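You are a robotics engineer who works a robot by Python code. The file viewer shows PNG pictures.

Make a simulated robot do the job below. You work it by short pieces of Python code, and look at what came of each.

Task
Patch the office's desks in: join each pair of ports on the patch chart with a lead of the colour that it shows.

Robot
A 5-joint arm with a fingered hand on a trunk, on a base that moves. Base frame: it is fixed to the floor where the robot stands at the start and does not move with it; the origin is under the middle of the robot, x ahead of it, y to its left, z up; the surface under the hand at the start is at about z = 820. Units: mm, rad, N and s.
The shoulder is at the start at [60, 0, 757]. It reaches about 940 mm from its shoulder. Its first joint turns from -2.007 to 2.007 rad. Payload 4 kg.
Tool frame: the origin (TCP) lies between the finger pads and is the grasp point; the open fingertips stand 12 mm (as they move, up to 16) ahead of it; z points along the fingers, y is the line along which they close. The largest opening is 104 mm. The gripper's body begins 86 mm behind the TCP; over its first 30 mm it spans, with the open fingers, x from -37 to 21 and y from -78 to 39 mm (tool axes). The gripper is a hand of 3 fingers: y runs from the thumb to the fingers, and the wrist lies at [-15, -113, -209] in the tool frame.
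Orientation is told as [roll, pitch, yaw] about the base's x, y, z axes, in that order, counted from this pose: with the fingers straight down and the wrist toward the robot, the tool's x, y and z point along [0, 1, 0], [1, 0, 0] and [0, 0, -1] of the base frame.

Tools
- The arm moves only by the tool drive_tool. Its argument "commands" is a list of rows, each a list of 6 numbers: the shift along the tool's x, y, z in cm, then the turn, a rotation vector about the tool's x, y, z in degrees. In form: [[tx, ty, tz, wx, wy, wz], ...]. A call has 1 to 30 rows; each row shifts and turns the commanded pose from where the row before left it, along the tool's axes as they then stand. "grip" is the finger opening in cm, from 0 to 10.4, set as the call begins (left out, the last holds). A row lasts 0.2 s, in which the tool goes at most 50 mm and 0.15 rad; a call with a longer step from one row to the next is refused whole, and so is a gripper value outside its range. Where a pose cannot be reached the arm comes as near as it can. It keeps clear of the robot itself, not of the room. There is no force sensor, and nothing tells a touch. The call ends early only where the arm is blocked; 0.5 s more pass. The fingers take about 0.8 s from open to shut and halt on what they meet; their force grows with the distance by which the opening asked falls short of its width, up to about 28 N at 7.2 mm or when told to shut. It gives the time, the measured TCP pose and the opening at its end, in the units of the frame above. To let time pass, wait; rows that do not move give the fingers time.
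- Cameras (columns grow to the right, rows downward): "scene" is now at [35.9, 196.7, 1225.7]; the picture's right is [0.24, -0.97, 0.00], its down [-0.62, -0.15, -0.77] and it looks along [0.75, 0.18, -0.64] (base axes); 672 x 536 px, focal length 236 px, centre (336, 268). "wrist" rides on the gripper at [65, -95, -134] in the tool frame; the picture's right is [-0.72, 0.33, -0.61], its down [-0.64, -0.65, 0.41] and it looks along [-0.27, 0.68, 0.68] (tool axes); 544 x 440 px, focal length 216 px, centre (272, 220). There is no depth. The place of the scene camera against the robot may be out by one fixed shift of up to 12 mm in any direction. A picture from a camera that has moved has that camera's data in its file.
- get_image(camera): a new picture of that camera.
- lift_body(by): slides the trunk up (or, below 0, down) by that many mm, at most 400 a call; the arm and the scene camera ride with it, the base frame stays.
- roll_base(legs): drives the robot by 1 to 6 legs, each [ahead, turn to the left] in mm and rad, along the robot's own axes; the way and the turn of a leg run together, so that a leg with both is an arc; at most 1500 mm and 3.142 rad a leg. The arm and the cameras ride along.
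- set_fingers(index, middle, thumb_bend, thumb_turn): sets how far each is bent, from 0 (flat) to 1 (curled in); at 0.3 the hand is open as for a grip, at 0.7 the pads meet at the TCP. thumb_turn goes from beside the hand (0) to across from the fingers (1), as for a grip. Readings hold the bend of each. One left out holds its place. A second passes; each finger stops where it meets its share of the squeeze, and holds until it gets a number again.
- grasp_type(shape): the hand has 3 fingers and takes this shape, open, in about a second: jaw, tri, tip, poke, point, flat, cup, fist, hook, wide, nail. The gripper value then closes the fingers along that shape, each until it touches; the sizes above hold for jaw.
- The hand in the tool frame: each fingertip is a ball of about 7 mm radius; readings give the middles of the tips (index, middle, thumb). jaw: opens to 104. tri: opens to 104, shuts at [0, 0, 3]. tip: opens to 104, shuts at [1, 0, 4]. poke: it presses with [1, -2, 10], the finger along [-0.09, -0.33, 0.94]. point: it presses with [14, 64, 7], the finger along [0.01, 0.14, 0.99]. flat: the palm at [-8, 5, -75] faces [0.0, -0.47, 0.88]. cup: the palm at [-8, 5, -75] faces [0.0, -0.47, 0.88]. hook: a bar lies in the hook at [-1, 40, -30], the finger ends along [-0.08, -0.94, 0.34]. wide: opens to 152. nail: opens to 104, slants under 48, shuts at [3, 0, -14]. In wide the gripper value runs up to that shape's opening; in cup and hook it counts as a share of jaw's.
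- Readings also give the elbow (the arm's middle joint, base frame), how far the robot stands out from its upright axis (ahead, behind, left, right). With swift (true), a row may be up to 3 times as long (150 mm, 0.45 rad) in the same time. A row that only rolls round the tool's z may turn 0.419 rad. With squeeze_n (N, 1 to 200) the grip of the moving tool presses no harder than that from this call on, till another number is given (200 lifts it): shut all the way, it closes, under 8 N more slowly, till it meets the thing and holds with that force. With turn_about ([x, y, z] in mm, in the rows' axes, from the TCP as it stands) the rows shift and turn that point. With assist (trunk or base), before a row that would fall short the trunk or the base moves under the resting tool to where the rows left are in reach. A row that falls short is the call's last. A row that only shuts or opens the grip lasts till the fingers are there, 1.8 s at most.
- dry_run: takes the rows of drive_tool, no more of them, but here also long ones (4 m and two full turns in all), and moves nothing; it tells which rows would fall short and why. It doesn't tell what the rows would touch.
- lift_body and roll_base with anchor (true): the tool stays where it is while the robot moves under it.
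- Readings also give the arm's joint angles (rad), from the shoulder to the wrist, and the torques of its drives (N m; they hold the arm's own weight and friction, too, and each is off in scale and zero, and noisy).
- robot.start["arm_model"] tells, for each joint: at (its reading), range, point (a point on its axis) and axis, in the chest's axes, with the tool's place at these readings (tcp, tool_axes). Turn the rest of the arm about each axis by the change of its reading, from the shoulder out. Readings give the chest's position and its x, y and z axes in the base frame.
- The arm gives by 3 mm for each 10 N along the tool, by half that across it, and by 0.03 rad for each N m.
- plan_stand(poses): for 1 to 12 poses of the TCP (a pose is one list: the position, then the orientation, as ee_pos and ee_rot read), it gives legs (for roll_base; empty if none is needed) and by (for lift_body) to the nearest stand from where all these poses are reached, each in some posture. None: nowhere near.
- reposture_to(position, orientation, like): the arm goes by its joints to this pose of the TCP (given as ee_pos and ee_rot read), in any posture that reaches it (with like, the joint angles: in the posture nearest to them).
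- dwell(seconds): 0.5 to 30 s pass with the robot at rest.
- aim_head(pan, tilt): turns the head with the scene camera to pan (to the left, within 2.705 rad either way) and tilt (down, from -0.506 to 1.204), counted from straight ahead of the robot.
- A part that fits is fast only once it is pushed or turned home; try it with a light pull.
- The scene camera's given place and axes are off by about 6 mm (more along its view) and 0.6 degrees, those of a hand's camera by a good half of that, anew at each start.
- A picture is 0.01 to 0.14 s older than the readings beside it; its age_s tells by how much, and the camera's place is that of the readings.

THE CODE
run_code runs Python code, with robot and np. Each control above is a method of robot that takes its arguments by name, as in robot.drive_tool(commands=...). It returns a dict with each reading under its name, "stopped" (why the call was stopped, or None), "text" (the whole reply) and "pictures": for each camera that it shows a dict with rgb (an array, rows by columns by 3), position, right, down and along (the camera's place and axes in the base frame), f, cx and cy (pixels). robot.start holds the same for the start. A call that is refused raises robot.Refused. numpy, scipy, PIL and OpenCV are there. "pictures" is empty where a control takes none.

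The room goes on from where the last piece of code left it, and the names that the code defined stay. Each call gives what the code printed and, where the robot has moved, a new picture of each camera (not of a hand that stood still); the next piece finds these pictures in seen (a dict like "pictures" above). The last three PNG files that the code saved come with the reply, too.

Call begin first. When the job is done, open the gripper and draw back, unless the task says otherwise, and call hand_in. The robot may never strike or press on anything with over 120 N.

Request:
begin()

```text
The code runs in /workdir/runs/start0.
time_s: 0.0
ee_pos: [174.7, 377.4, 1204.7]
ee_rot: [0.044, -0.497, 1.192]
opening: 103.6
shape: jaw
bend: [0.3, 0.3, 0.3, 0.97]
fingertips: [[6.0, 58.2, 2.8], [-11.2, 58.7, 4.1], [-0.3, -58.9, 2.6]]
joint angles: [-1.232, -0.311, 0.0, 1.239, 0.0, 1.068, 0.042]
joint torques: [0.13, -2.83, 0.21, -7.29, -0.05, -1.03, 0.08]
elbow: [38.2, -63.2, 1093.7]
trunk travel left (down, up): [-270.0, 720.0]
robot x, y, heading: [2.9, -1.4, 0.004]
stands out: [286.0, 286.0, 440.0, 326.0]
chest position: [-0.2, -0.5, 757.7]
chest axes: [[1.0, 0.0, 0.0], [0.0, 1.0, -0.0001], [0.0, 0.0001, 1.0]]
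head pan, tilt: [0.243, 0.695]
at 0 s; pictures: scene, wrist
```

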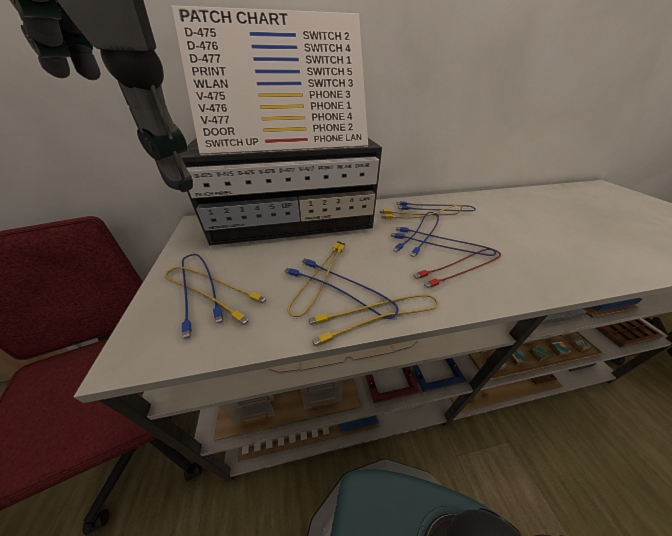

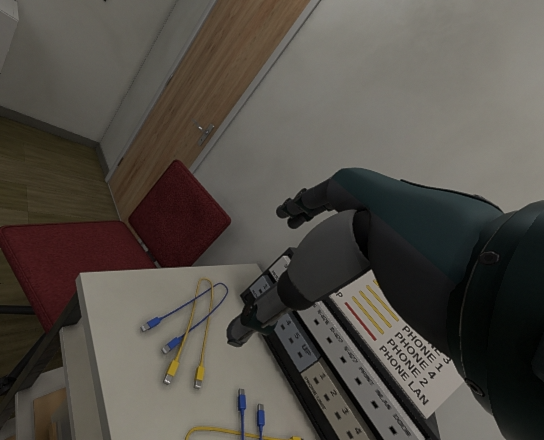

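```python
import json
from PIL import Image
s=robot.start
for k,v in s.items():
    if k!='pictures': print(k, v)
for c,p in s['pictures'].items():
    print(c,{k:v for k,v in p.items() if k!='rgb'})
im=Image.fromarray(s['pictures']['scene']['rgb'])
im.crop((150,0,410,260)).resize((1300,1300),Image.LANCZOS).save('a.png')
im.crop((150,180,520,360)).resize((1480,720),Image.LANCZOS).save('b.png')
print([m for m in dir(robot) if not m.startswith('_')])
```

```text
stopped None
text time_s: 0.0
ee_pos: [174.7, 377.4, 1204.7]
ee_rot: [0.044, -0.497, 1.192]
opening: 103.6
shape: jaw
bend: [0.3, 0.3, 0.3, 0.97]
fingertips: [[6.0, 58.2, 2.8], [-11.2, 58.7, 4.1], [-0.3, -58.9, 2.6]]
joint angles: [-1.232, -0.311, 0.0, 1.239, 0.0, 1.068, 0.042]
joint torques: [0.13, -2.83, 0.21, -7.29, -0.05, -1.03, 0.08]
elbow: [38.2, -63.2, 1093.7]
trunk travel left (down, up): [-270.0, 720.0]
robot x, y, heading: [2.9, -1.4, 0.004]
stands out: [286.0, 286.0, 440.0, 326.0]
chest position: [-0.2, -0.5, 757.7]
chest axes: [[1.0, 0.0, 0.0], [0.0, 1.0, -0.0001], [0.0, 0.0001, 1.0]]
head pan, tilt: [0.243, 0.695]
time_s 0.0
ee_pos [174.7, 377.4, 1204.7]
ee_rot [0.044, -0.497, 1.192]
opening 103.6
shape jaw
bend [0.3, 0.3, 0.3, 0.97]
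fingertips [[6.0, 58.2, 2.8], [-11.2, 58.7, 4.1], [-0.3, -58.9, 2.6]]
joint angles [-1.232, -0.311, 0.0, 1.239, 0.0, 1.068, 0.042]
joint torques [0.13, -2.83, 0.21, -7.29, -0.05, -1.03, 0.08]
elbow [38.2, -63.2, 1093.7]
trunk travel left (down, up) [-270.0, 720.0]
robot x, y, heading [2.9, -1.4, 0.004]
stands out [286.0, 286.0, 440.0, 326.0]
chest position [-0.2, -0.5, 757.7]
chest axes [[1.0, 0.0, 0.0], [0.0, 1.0, -0.0001], [0.0, 0.0001, 1.0]]
head pan, tilt [0.243, 0.695]
arm_model {'at': [-1.2315, -0.30997, 0.0, 1.23918, 0.0, 1.06744, 0.04276], 'range': [[-1.95477, 1.95477], [-0.31416, 2.70526], [0.0, 0.0], [0.03491, 2.56563], [0.0, 0.0], [-2.00713, 2.00713], [-3.00197, 3.00197]], 'point': [[60.0, -0.1, -99.9], [60.0, -0.1, 0.1], [49.7, -29.4, 97.0], [37.4, -64.2, 334.7], [60.2, 0.5, 432.5], [124.5, 182.6, 576.8], [145.7, 242.7, 547.9]], 'axis': [[0.0, 0.0001, -1.0], [-0.943, 0.3327, 0.0001], [0.0, 0.0, 0.0], [-0.943, 0.3327, 0.0001], [0.0, 0.0, 0.0], [-0.943, 0.3327, 0.0001], [0.303, 0.8588, -0.4131]], 'slides': [False, False, False, False, False, False, False], 'tcp': [175.4, 376.8, 448.1], 'tool_axes': [[-0.9363, 0.3491, 0.039], [0.3242, 0.8163, 0.4781], [0.1351, 0.4602, -0.8775]]}
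scene {'position': array([  35.9,  196.7, 1225.7]), 'right': array([ 2.398e-01, -9.708e-01,  1.000e-04]), 'down': array([-0.6215, -0.1536, -0.7682]), 'along': array([ 0.7458,  0.1842, -0.6402]), 'f': 236.1, 'cx': 336.0, 'cy': 268.0, 'age_s': 0.111}
wrist {'position': array([  65.7,  259.8, 1279.5]), 'right': array([ 0.6963, -0.2682,  0.6659]), 'down': array([ 0.4426, -0.5699, -0.6923]), 'along': array([ 0.5651,  0.7767, -0.2781]), 'f': 215.5, 'cx': 272.0, 'cy': 220.0, 'age_s': 0.1}
['Refused', 'start']
at 0 s; pictures: a.png, b.png
```

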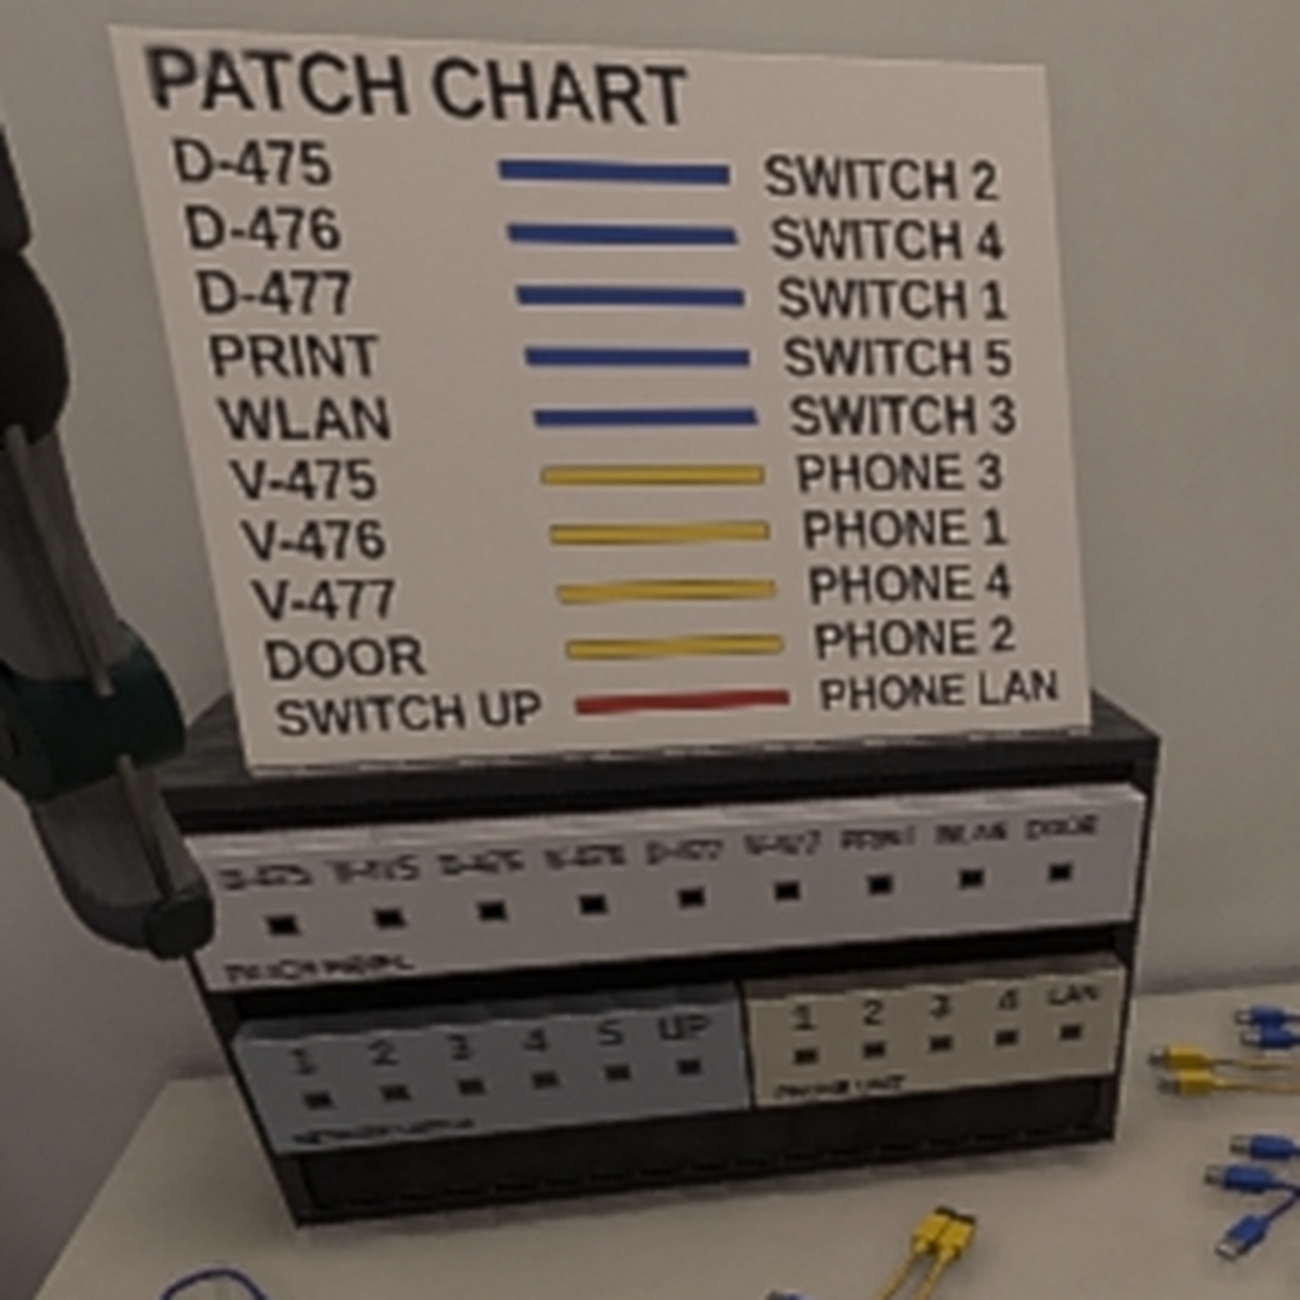

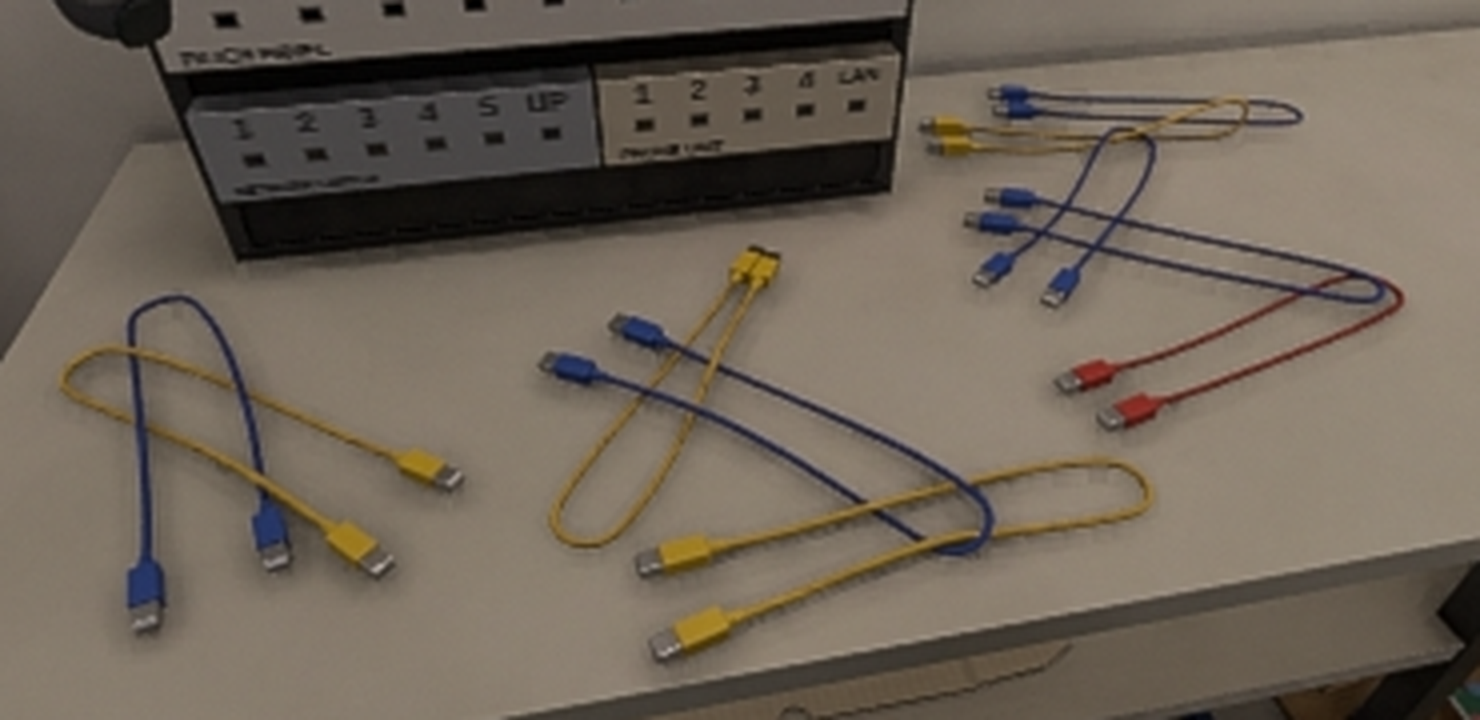

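```python
import time, os
from scipy.spatial.transform import Rotation as Rot
import cv2
np.set_printoptions(precision=3,suppress=True,linewidth=160)
def ray(p,u,v):
    d=np.array(p['along'])+np.array(p['right'])*(u-p['cx'])/p['f']+np.array(p['down'])*(v-p['cy'])/p['f']
    return np.array(p['position'],float),d/np.linalg.norm(d)
def onz(p,u,v,z=820):
    o,d=ray(p,u,v); return o+d*(z-o[2])/d[2]
def proj(p,X):
    X=np.asarray(X,float)-p['position']
    z=X@p['along']
    return np.stack([p['cx']+p['f']*(X@p['right'])/z,p['cy']+p['f']*(X@p['down'])/z],-1)
p=s['pictures']['scene']
for n,(u,v) in dict(tabFL=(75,397),tabBL=(184,216),tabF2=(672,285),tabBR=(603,179),rackL=(209.5,245),rackR=(373,228),b1=(186,328),b1t=(186,337),b2=(217,313),y1=(238,317),y2=(255,297),y3=(325,337),r=(433,283),far=(403,203),loop=(475,209)).items():
    print(n,onz(p,u,v))
A=onz(p,209.5,245);B=onz(p,373,228)
n=np.cross(B-A,[0,0,1]);n/=np.linalg.norm(n);print(n)
def onpl(p,u,v,A,n):
    o,d=ray(p,u,v); return o+d*((A-o)@n)/(d@n)
for u,v in [(283,925),(389,917),(1060,872),(317,1100),(397,1093),(689,1066),(805,1056),(1071,1032),(1158,738),(250,770),(110,28)]:
    print(onpl(p,150+u/5,v/5,A,n))
print(os.listdir('.'), os.cpu_count())
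```

```text
tabFL [ 89.916 645.809 820.   ]
tabBL [663.133 922.737 820.   ]
tabF2 [ 644.018 -508.334  820.   ]
tabBR [1484.196 -793.806  820.   ]
rackL [522.281 712.819 820.   ]
rackR [742.782 242.903 820.   ]
b1 [247.376 566.686 820.   ]
b1t [229.101 551.411 820.   ]
b2 [297.101 528.943 820.   ]
y1 [298.332 478.412 820.   ]
y2 [360.194 471.951 820.   ]
y3 [295.351 283.282 820.   ]
r [509.831  64.558 820.   ]
far [968.052 150.322 820.   ]
loop [ 979.412 -119.189  820.   ]
[-0.905 -0.425  0.   ]
[543.973 666.59  999.867]
[ 566.192  619.238 1000.279]
[720.859 289.624 999.996]
[537.802 679.741 900.73 ]
[556.223 640.483 900.646]
[626.681 490.329 901.253]
[656.092 427.65  901.034]
[726.958 276.624 901.227]
[ 742.045  244.472 1067.519]
[ 548.028  657.948 1073.75 ]
[ 563.731  624.484 1314.438]
['now.json', '.link', '.new', 'a.png', '.mark', '.shown', 'printed.txt', 'pics', 'b.png'] 2
at 0 s; pictures: none, as the robot has not moved
```

```python
ims=[]
P={}
for pan,tilt in [(0.3,1.2),(1.4,1.0),(-0.9,0.9),(2.6,1.0),(-2.2,1.0),(0.44,0.6)]:
    r=robot.aim_head(pan=pan,tilt=tilt)
    if not r['pictures']: r=robot.get_image(camera='scene')
    p=r['pictures']['scene'];P[(pan,tilt)]=p
    print(pan,tilt,p['position'],r['stopped'])
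    ims.append(p['rgb'])
Image.fromarray(np.vstack([np.hstack(ims[:3]),np.hstack(ims[3:])])).save('a.png')
print(r['text'])
```

```text
0.3 1.2 [  -0.3  191.4 1184.2] None
1.4 1.0 [ -46.6  251.2 1198.3] None
-0.9 0.9 [  -6.4  105.1 1206.4] None
2.6 1.0 [-128.1  213.8 1198.3] None
-2.2 1.0 [-106.8  108.7 1198.4] None
0.44 0.6 [  38.5  199.3 1232.5] None
taken
at 16 s; pictures: scene, wrist
```

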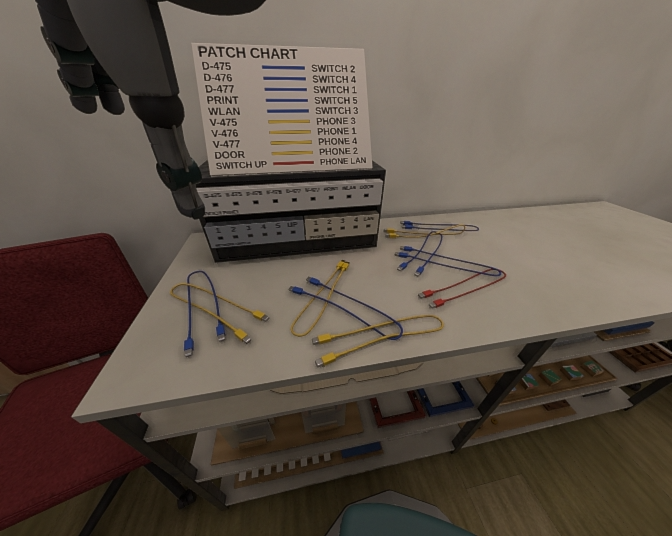

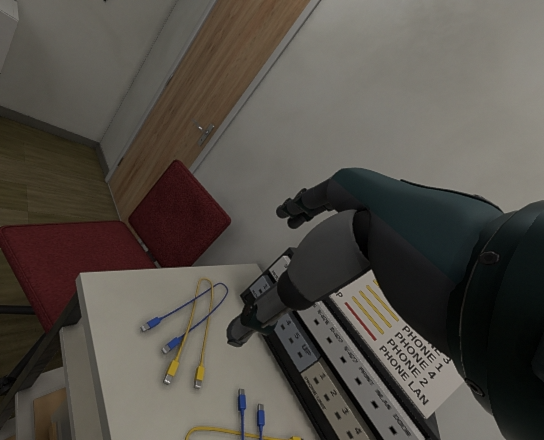

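View /workdir/runs/start0/a.png

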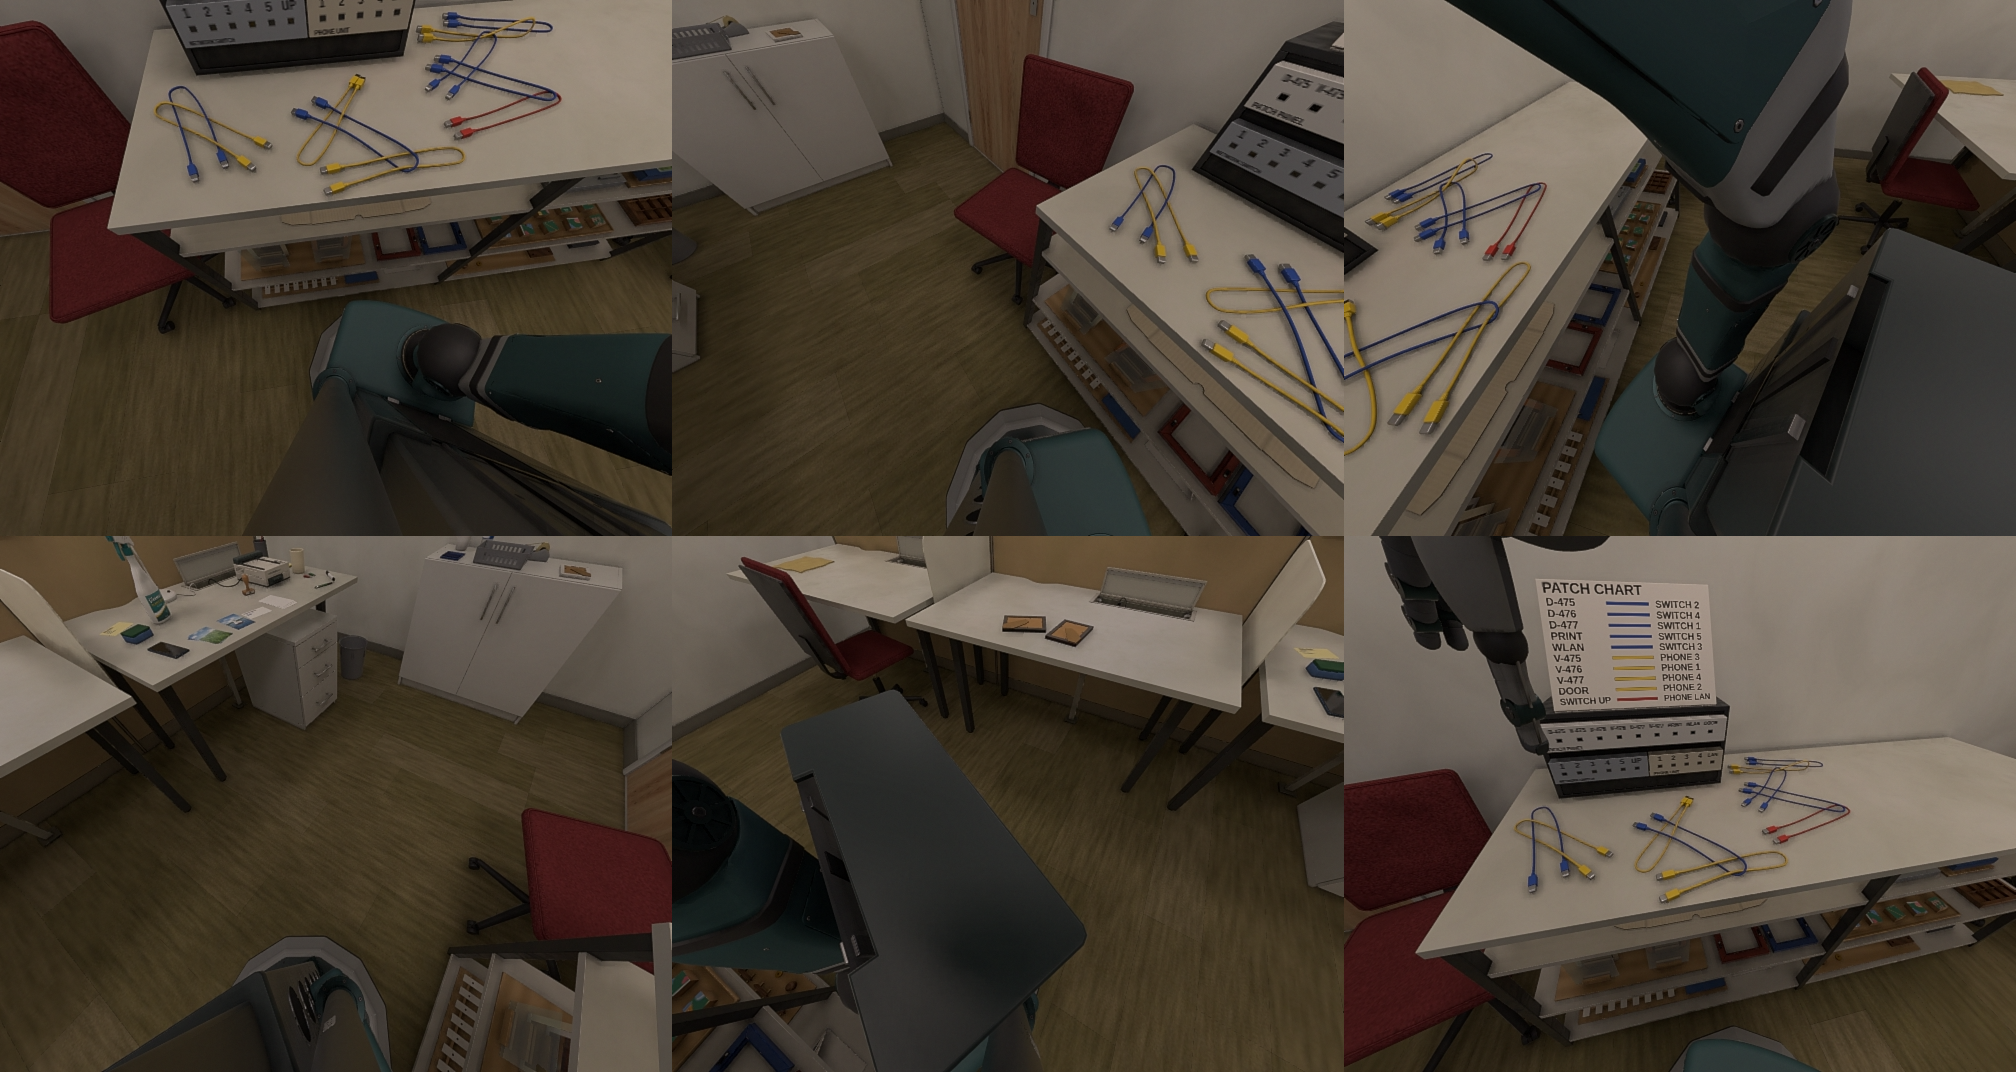

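```python
for k,p in P.items(): print(k,p['position'],p['along'],np.arctan2(p['along'][1],p['along'][0]),-np.arcsin(p['along'][2]))
print({k:v for k,v in seen['scene'].items() if k!='rgb'})
print(r.keys())
r=robot.dwell(seconds=0.5);print(r['text'])
```

```text
(0.3, 1.2) [  -0.3  191.4 1184.2] [ 0.348  0.108 -0.931] 0.2999525656595221 1.1979656628498145
(1.4, 1.0) [ -46.6  251.2 1198.3] [ 0.091  0.533 -0.841] 1.4008150071440693 0.9993137421630871
(-0.9, 0.9) [  -6.4  105.1 1206.4] [ 0.384 -0.487 -0.784] -0.902200474196908 0.9018894312349645
(2.6, 1.0) [-128.1  213.8 1198.3] [-0.464  0.279 -0.841] 2.6005708010476405 0.9991288847176136
(-2.2, 1.0) [-106.8  108.7 1198.4] [-0.318 -0.438 -0.841] -2.199266805149963 0.9985746307915588
(0.44, 0.6) [  38.5  199.3 1232.5] [ 0.782  0.209 -0.587] 0.260673986236034 0.6271012299118504
{'position': array([  38.5,  199.3, 1232.5]), 'right': array([ 0.258, -0.966,  0.   ]), 'down': array([-0.567, -0.151, -0.81 ]), 'along': array([ 0.782,  0.209, -0.587]), 'f': 236.1, 'cx': 336.0, 'cy': 268.0, 'age_s': 0.128}
dict_keys(['stopped', 'text', 'taken', 'pictures'])
time_s: 16.3
ee_pos: [174.7, 377.4, 1204.7]
ee_rot: [0.044, -0.498, 1.192]
opening: 103.6
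shape: jaw
bend: [0.3, 0.3, 0.3, 0.97]
fingertips: [[6.0, 58.2, 2.8], [-11.2, 58.7, 4.1], [-0.3, -58.9, 2.6]]
joint angles: [-1.232, -0.311, 0.0, 1.239, 0.0, 1.068, 0.042]
joint torques: [0.12, -2.88, -0.08, -7.25, 0.0, -1.03, 0.08]
elbow: [38.2, -63.2, 1093.7]
trunk travel left (down, up): [-270.0, 720.0]
robot x, y, heading: [2.9, -1.4, 0.004]
stands out: [286.0, 286.0, 440.0, 326.0]
chest position: [-0.2, -0.5, 757.7]
chest axes: [[1.0, 0.0, 0.0], [0.0, 1.0, -0.0001], [0.0, 0.0001, 1.0]]
head pan, tilt: [0.26, 0.627]
at 16 s; pictures: scene, wrist
```

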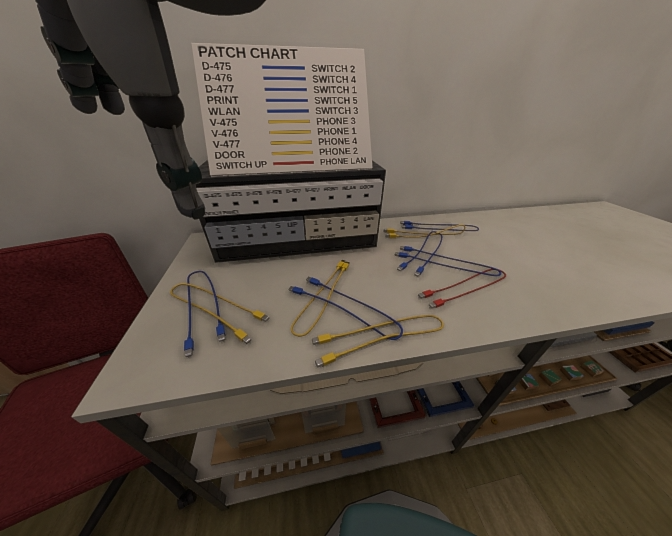

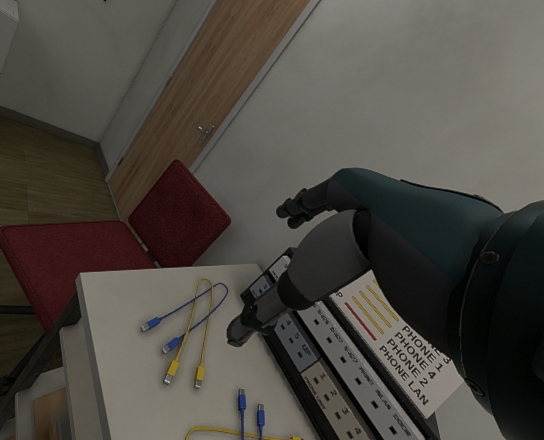

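```python
lib = r'''
import numpy as np, cv2, time, pickle
from PIL import Image, ImageDraw
from scipy.spatial.transform import Rotation as Rot
from scipy.optimize import least_squares
R0=np.array([[0,1,0],[1,0,0],[0,0,-1.]]).T
def rpy2R(r): return Rot.from_euler('xyz',r).as_matrix()@R0
def R2rpy(R): return Rot.from_matrix(R@R0.T).as_euler('xyz')
AM=robot.start['arm_model']
JI=[0,1,3,5,6]
Q0=np.array(AM['at'])[JI]; PT=np.array(AM['point'])[JI]; AX=np.array(AM['axis'])[JI]; AX/=np.linalg.norm(AX,axis=1)[:,None]
QR=np.array(AM['range'])[JI]
TCP0=np.array(AM['tcp']); TR0=Rot.from_matrix(np.array(AM['tool_axes']).T).as_matrix()
def rv(v): return Rot.from_rotvec(v).as_matrix()
def fk(q,pts=False):
    R=np.eye(3);t=np.zeros(3);J=[]
    for i in range(5):
        J.append(R@PT[i]+t)
        Ri=rv(AX[i]*(q[i]-Q0[i])); t=t+R@(PT[i]-Ri@PT[i]); R=R@Ri
    if pts: return R@TCP0+t,R@TR0,J
    return R@TCP0+t,R@TR0
'''
open('lib0.py','w').write(lib);exec(lib)
print(rpy2R(r['ee_rot']).T, TR0.T)
for q in ([0,0,0,0,0],[0,1.57,0.2,0,0],[1,1,1,1,1]):
    print(fk(q,True))
t0=time.time()
for sh in ['tip','nail','tri','jaw']:
    r=robot.grasp_type(shape=sh);print(sh,r['bend'],r['fingertips'],r['opening'])
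    for g in [6,4,3,2.2,1.6,1.0,0]:
        r=robot.drive_tool(commands=[[0]*6],grip=g);print('  ',g,r['bend'],r['fingertips'],r['opening'],r['time_s'])
print(time.time()-t0, r['text'])
```

```text
[[-0.936  0.35   0.039]
 [ 0.325  0.816  0.478]
 [ 0.136  0.46  -0.878]] [[-0.936  0.349  0.039]
 [ 0.324  0.816  0.478]
 [ 0.135  0.46  -0.877]]
(array([ 95.338,  14.868, 929.418]), array([[-0.   , -0.799,  0.602],
       [ 1.   , -0.   , -0.   ],
       [ 0.   ,  0.602,  0.799]]), [array([ 60. ,  -0.1, -99.9]), array([60.009, -0.107,  0.1  ]), array([ 97.376,  -0.14 , 339.482]), array([ 60.082,  -0.204, 694.05 ]), array([ 60.081,  -0.215, 764.026])])
(array([ 978.089,   15.154, -151.739]), array([[-0.   ,  0.748,  0.664],
       [ 1.   , -0.   ,  0.   ],
       [ 0.   ,  0.664, -0.748]]), [array([ 60. ,  -0.1, -99.9]), array([60.009, -0.107,  0.1  ]), array([399.422,  -0.041, -36.997]), array([754.358,   0.007, -70.605]), array([822.95 ,   0.018, -84.451])])
(array([ 454.267, -543.922, -195.575]), array([[ 0.905, -0.289,  0.313],
       [-0.409, -0.794,  0.45 ],
       [ 0.119, -0.535, -0.836]]), [array([ 60. ,  -0.1, -99.9]), array([60.008, -0.116,  0.1  ]), array([ 225.255, -257.403,  152.   ]), array([ 407.877, -541.722,   38.331]), array([ 413.219, -550.022,  -30.945])])
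tip [0.31, 0.9, 0.3, 0.97] [[-0.1, 58.0, 1.6], [-8.4, -2.7, -42.4], [-0.3, -58.9, 2.6]] 97.9
   6 [0.46, 0.93, 0.45, 1.0] [[0.1, 36.9, 4.1], [-9.1, -4.1, -47.3], [0.2, -39.9, 3.2]] 64.6 18.7
   4 [0.54, 0.93, 0.54, 1.0] [[-0.2, 27.0, 4.3], [-9.1, -4.1, -47.3], [0.2, -26.8, 2.9]] 40.9 19.9
   3 [0.59, 0.93, 0.59, 1.0] [[0.3, 21.0, 2.6], [-9.1, -4.1, -47.3], [0.0, -23.1, 2.6]] 30.9 21.2
   2.2 [0.61, 0.93, 0.61, 1.0] [[0.6, 17.9, 4.5], [-9.1, -4.1, -47.3], [0.0, -18.2, 2.3]] 23.0 22.2
   1.6 [0.71, 0.94, 0.65, 1.0] [[1.2, 7.9, 1.0], [-9.2, -4.0, -49.6], [0.3, -9.0, 0.5]] 17.9 23.3
   1.0 [0.66, 0.93, 0.67, 1.0] [[0.7, 11.7, 4.5], [-9.3, -4.0, -46.5], [-0.1, -11.8, 2.9]] 10.6 24.2
   0 [0.68, 0.93, 0.7, 1.0] [[2.1, 5.8, 3.7], [-9.3, -4.0, -46.5], [0.1, -6.3, 3.0]] 0.2 25.1
nail [0.31, 0.93, 0.34, 0.98] [[-0.1, 57.1, 2.6], [-9.3, -4.0, -46.5], [-0.1, -55.1, 3.2]] 97.0
   6 [0.5, 0.93, 0.38, 1.0] [[-0.4, 37.0, -5.1], [-9.3, -4.0, -46.5], [-1.6, -38.1, -5.8]] 59.8 27.3
   4 [0.66, 0.93, 0.44, 1.0] [[2.5, 26.1, -14.6], [-9.3, -4.0, -46.5], [1.4, -26.7, -13.9]] 39.4 28.6
   3 [0.71, 0.93, 0.5, 1.0] [[1.6, 21.3, -14.0], [-9.3, -4.0, -46.5], [1.7, -23.5, -14.4]] 30.3 29.7
   2.2 [0.72, 0.93, 0.5, 1.0] [[2.6, 17.8, -13.7], [-8.2, -4.2, -47.9], [2.1, -18.4, -14.9]] 22.1 30.8
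   1.6 [0.74, 0.93, 0.5, 1.0] [[2.9, 13.1, -15.4], [-8.2, -4.2, -47.9], [2.2, -13.9, -16.0]] 15.4 31.7
   1.0 [0.74, 0.93, 0.5, 1.0] [[3.2, 10.8, -14.2], [-8.2, -4.2, -47.9], [3.5, -11.8, -15.5]] 10.1 32.7
   0 [0.76, 0.93, 0.51, 1.0] [[3.3, 3.8, -12.9], [-8.2, -4.2, -47.9], [3.1, -7.1, -14.9]] 0.0 33.8
tri [0.31, 0.37, 0.34, 0.99] [[8.5, 57.6, 4.4], [-10.2, 50.2, 5.2], [0.5, -55.4, 3.2]] 94.2
   6 [0.47, 0.47, 0.48, 1.0] [[8.9, 37.1, 3.5], [-8.7, 36.6, 3.5], [0.1, -36.8, 2.8]] 58.7 36.0
   4 [0.56, 0.56, 0.55, 1.0] [[9.0, 25.3, 3.9], [-9.5, 26.0, 3.7], [0.5, -25.2, 3.2]] 38.4 37.2
   3 [0.6, 0.6, 0.6, 1.0] [[8.2, 21.1, 3.7], [-8.9, 20.3, 2.8], [0.4, -19.0, 2.1]] 28.0 38.2
   2.2 [0.61, 0.62, 0.63, 1.0] [[8.9, 18.2, 3.9], [-8.6, 17.9, 3.8], [0.1, -18.0, 3.0]] 19.0 39.3
   1.6 [0.64, 0.64, 0.65, 1.0] [[8.6, 15.0, 3.0], [-8.0, 15.2, 3.9], [0.5, -14.9, 3.5]] 13.3 40.2
   1.0 [0.69, 0.69, 0.67, 1.0] [[7.9, 9.5, 3.1], [-9.1, 9.8, 2.5], [0.7, -5.8, 1.1]] 9.1 41.1
   0 [0.71, 0.71, 0.7, 1.0] [[8.7, 3.2, 4.6], [-8.8, 4.4, 2.8], [-0.2, -2.8, 1.7]] 0.3 42.0
jaw [0.33, 0.35, 0.34, 0.98] [[7.7, 52.8, 5.5], [-11.6, 52.1, 5.6], [0.5, -55.9, 2.8]] 96.8
   6 [0.47, 0.47, 0.47, 1.0] [[6.1, 37.1, 3.8], [-10.9, 37.2, 4.3], [-0.3, -37.5, 2.6]] 59.7 44.3
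   4 [0.55, 0.55, 0.55, 1.0] [[6.3, 26.4, 3.1], [-10.5, 26.1, 4.0], [-0.3, -26.5, 2.8]] 38.7 45.5
   3 [0.59, 0.59, 0.6, 1.0] [[5.7, 20.9, 3.9], [-10.1, 21.3, 4.4], [0.2, -21.8, 3.2]] 27.1 46.6
   2.2 [0.64, 0.62, 0.62, 1.0] [[5.5, 15.7, 2.9], [-11.1, 17.4, 4.2], [-0.4, -15.2, 2.2]] 21.4 47.6
   1.6 [0.71, 0.67, 0.65, 1.0] [[6.4, 8.5, 0.8], [-11.3, 13.6, 2.4], [1.3, -5.2, 0.2]] 16.9 48.5
   1.0 [0.67, 0.67, 0.66, 1.0] [[5.3, 12.2, 4.1], [-10.8, 11.8, 4.3], [0.0, -12.2, 3.2]] 10.9 49.4
   0 [0.7, 0.71, 0.7, 1.0] [[7.2, 3.7, 3.5], [-10.9, 2.7, 2.6], [-0.8, -0.8, 1.9]] 0.0 50.5
19.382258892059326 time_s: 50.5
ee_pos: [174.7, 377.4, 1204.7]
ee_rot: [0.044, -0.496, 1.192]
opening: 0.0
shape: jaw
bend: [0.7, 0.71, 0.7, 1.0]
fingertips: [[7.2, 3.7, 3.5], [-10.9, 2.7, 2.6], [-0.8, -0.8, 1.9]]
joint angles: [-1.232, -0.311, 0.0, 1.239, 0.0, 1.068, 0.042]
joint torques: [0.15, -2.6, 0.02, -7.13, -0.01, -0.99, 0.08]
elbow: [38.2, -63.2, 1093.7]
joints allow a turn about the tool's z of: [0.0, 0.0]
trunk travel left (down, up): [-270.0, 720.0]
robot x, y, heading: [2.9, -1.4, 0.004]
stands out: [286.0, 286.0, 402.0, 326.0]
chest position: [-0.2, -0.5, 757.7]
chest axes: [[1.0, 0.0, 0.0], [0.0, 1.0, -0.0001], [0.0, 0.0001, 1.0]]
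head pan, tilt: [0.26, 0.627]
at 51 s; pictures: scene, wrist
```

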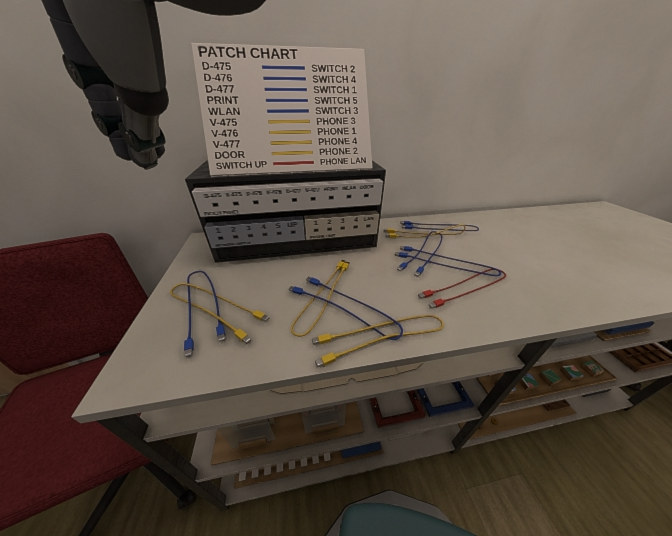

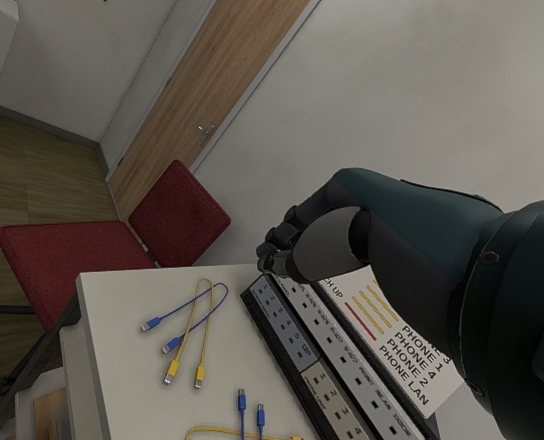

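```python
PSI=0.445
def T2W(u,v,z=0): 
    c,s_=np.cos(PSI),np.sin(PSI); return np.stack([c*np.asarray(u)-s_*np.asarray(v),s_*np.asarray(u)+c*np.asarray(v),z+0*np.asarray(u)],-1)
def W2T(X):
    X=np.asarray(X,float);c,s_=np.cos(PSI),np.sin(PSI); return np.stack([c*X[...,0]+s_*X[...,1],-s_*X[...,0]+c*X[...,1],X[...,2]],-1)
def topview(p,z,u0,u1,v0,v1,sc=1.0,grid=100,gain=1.5):
    H=int((u1-u0)*sc);W=int((v1-v0)*sc)
    vv,uu=np.meshgrid(v1-(np.arange(W)+.5)/sc,u1-(np.arange(H)+.5)/sc)
    X=T2W(uu,vv,z); uv=proj(p,X); ok=((X-p['position'])@p['along'])>1
    im=cv2.remap(p['rgb'],(uv[...,0]-.5).astype('f4'),(uv[...,1]-.5).astype('f4'),cv2.INTER_CUBIC); im[~ok]=0
    im=np.clip(im*gain,0,255).astype('u1')
    I=Image.fromarray(im);d=ImageDraw.Draw(I,'RGBA')
    if grid:
        for u in range(int(np.ceil(u0/grid)*grid),int(u1),grid):
            y=(u1-u)*sc; d.line([(0,y),(W,y)],fill=(0,255,255,60)); d.text((2,y),str(u),fill=(0,255,255,255))
        for v in range(int(np.ceil(v0/grid)*grid),int(v1),grid):
            x=(v1-v)*sc; d.line([(x,0),(x,H)],fill=(0,255,255,60)); d.text((x+2,2),str(v),fill=(0,255,255,255))
    return I
a=topview(P[(0.3,1.2)],0,-600,900,-900,1700,0.5,200,2.2);b=topview(P[(1.4,1.0)],0,-600,900,-900,1700,0.5,200,2.2)
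Image.fromarray(np.vstack([a,b])).save('floor.png')
topview(P[(0.3,1.2)],820,300,1050,-600,600,1.4,100).save('top.png')
topview(P[(1.4,1.0)],470,-200,900,300,1500,0.7,100,2).save('seat.png')
```

```text
at 51 s; pictures: floor.png, top.png, seat.png
```

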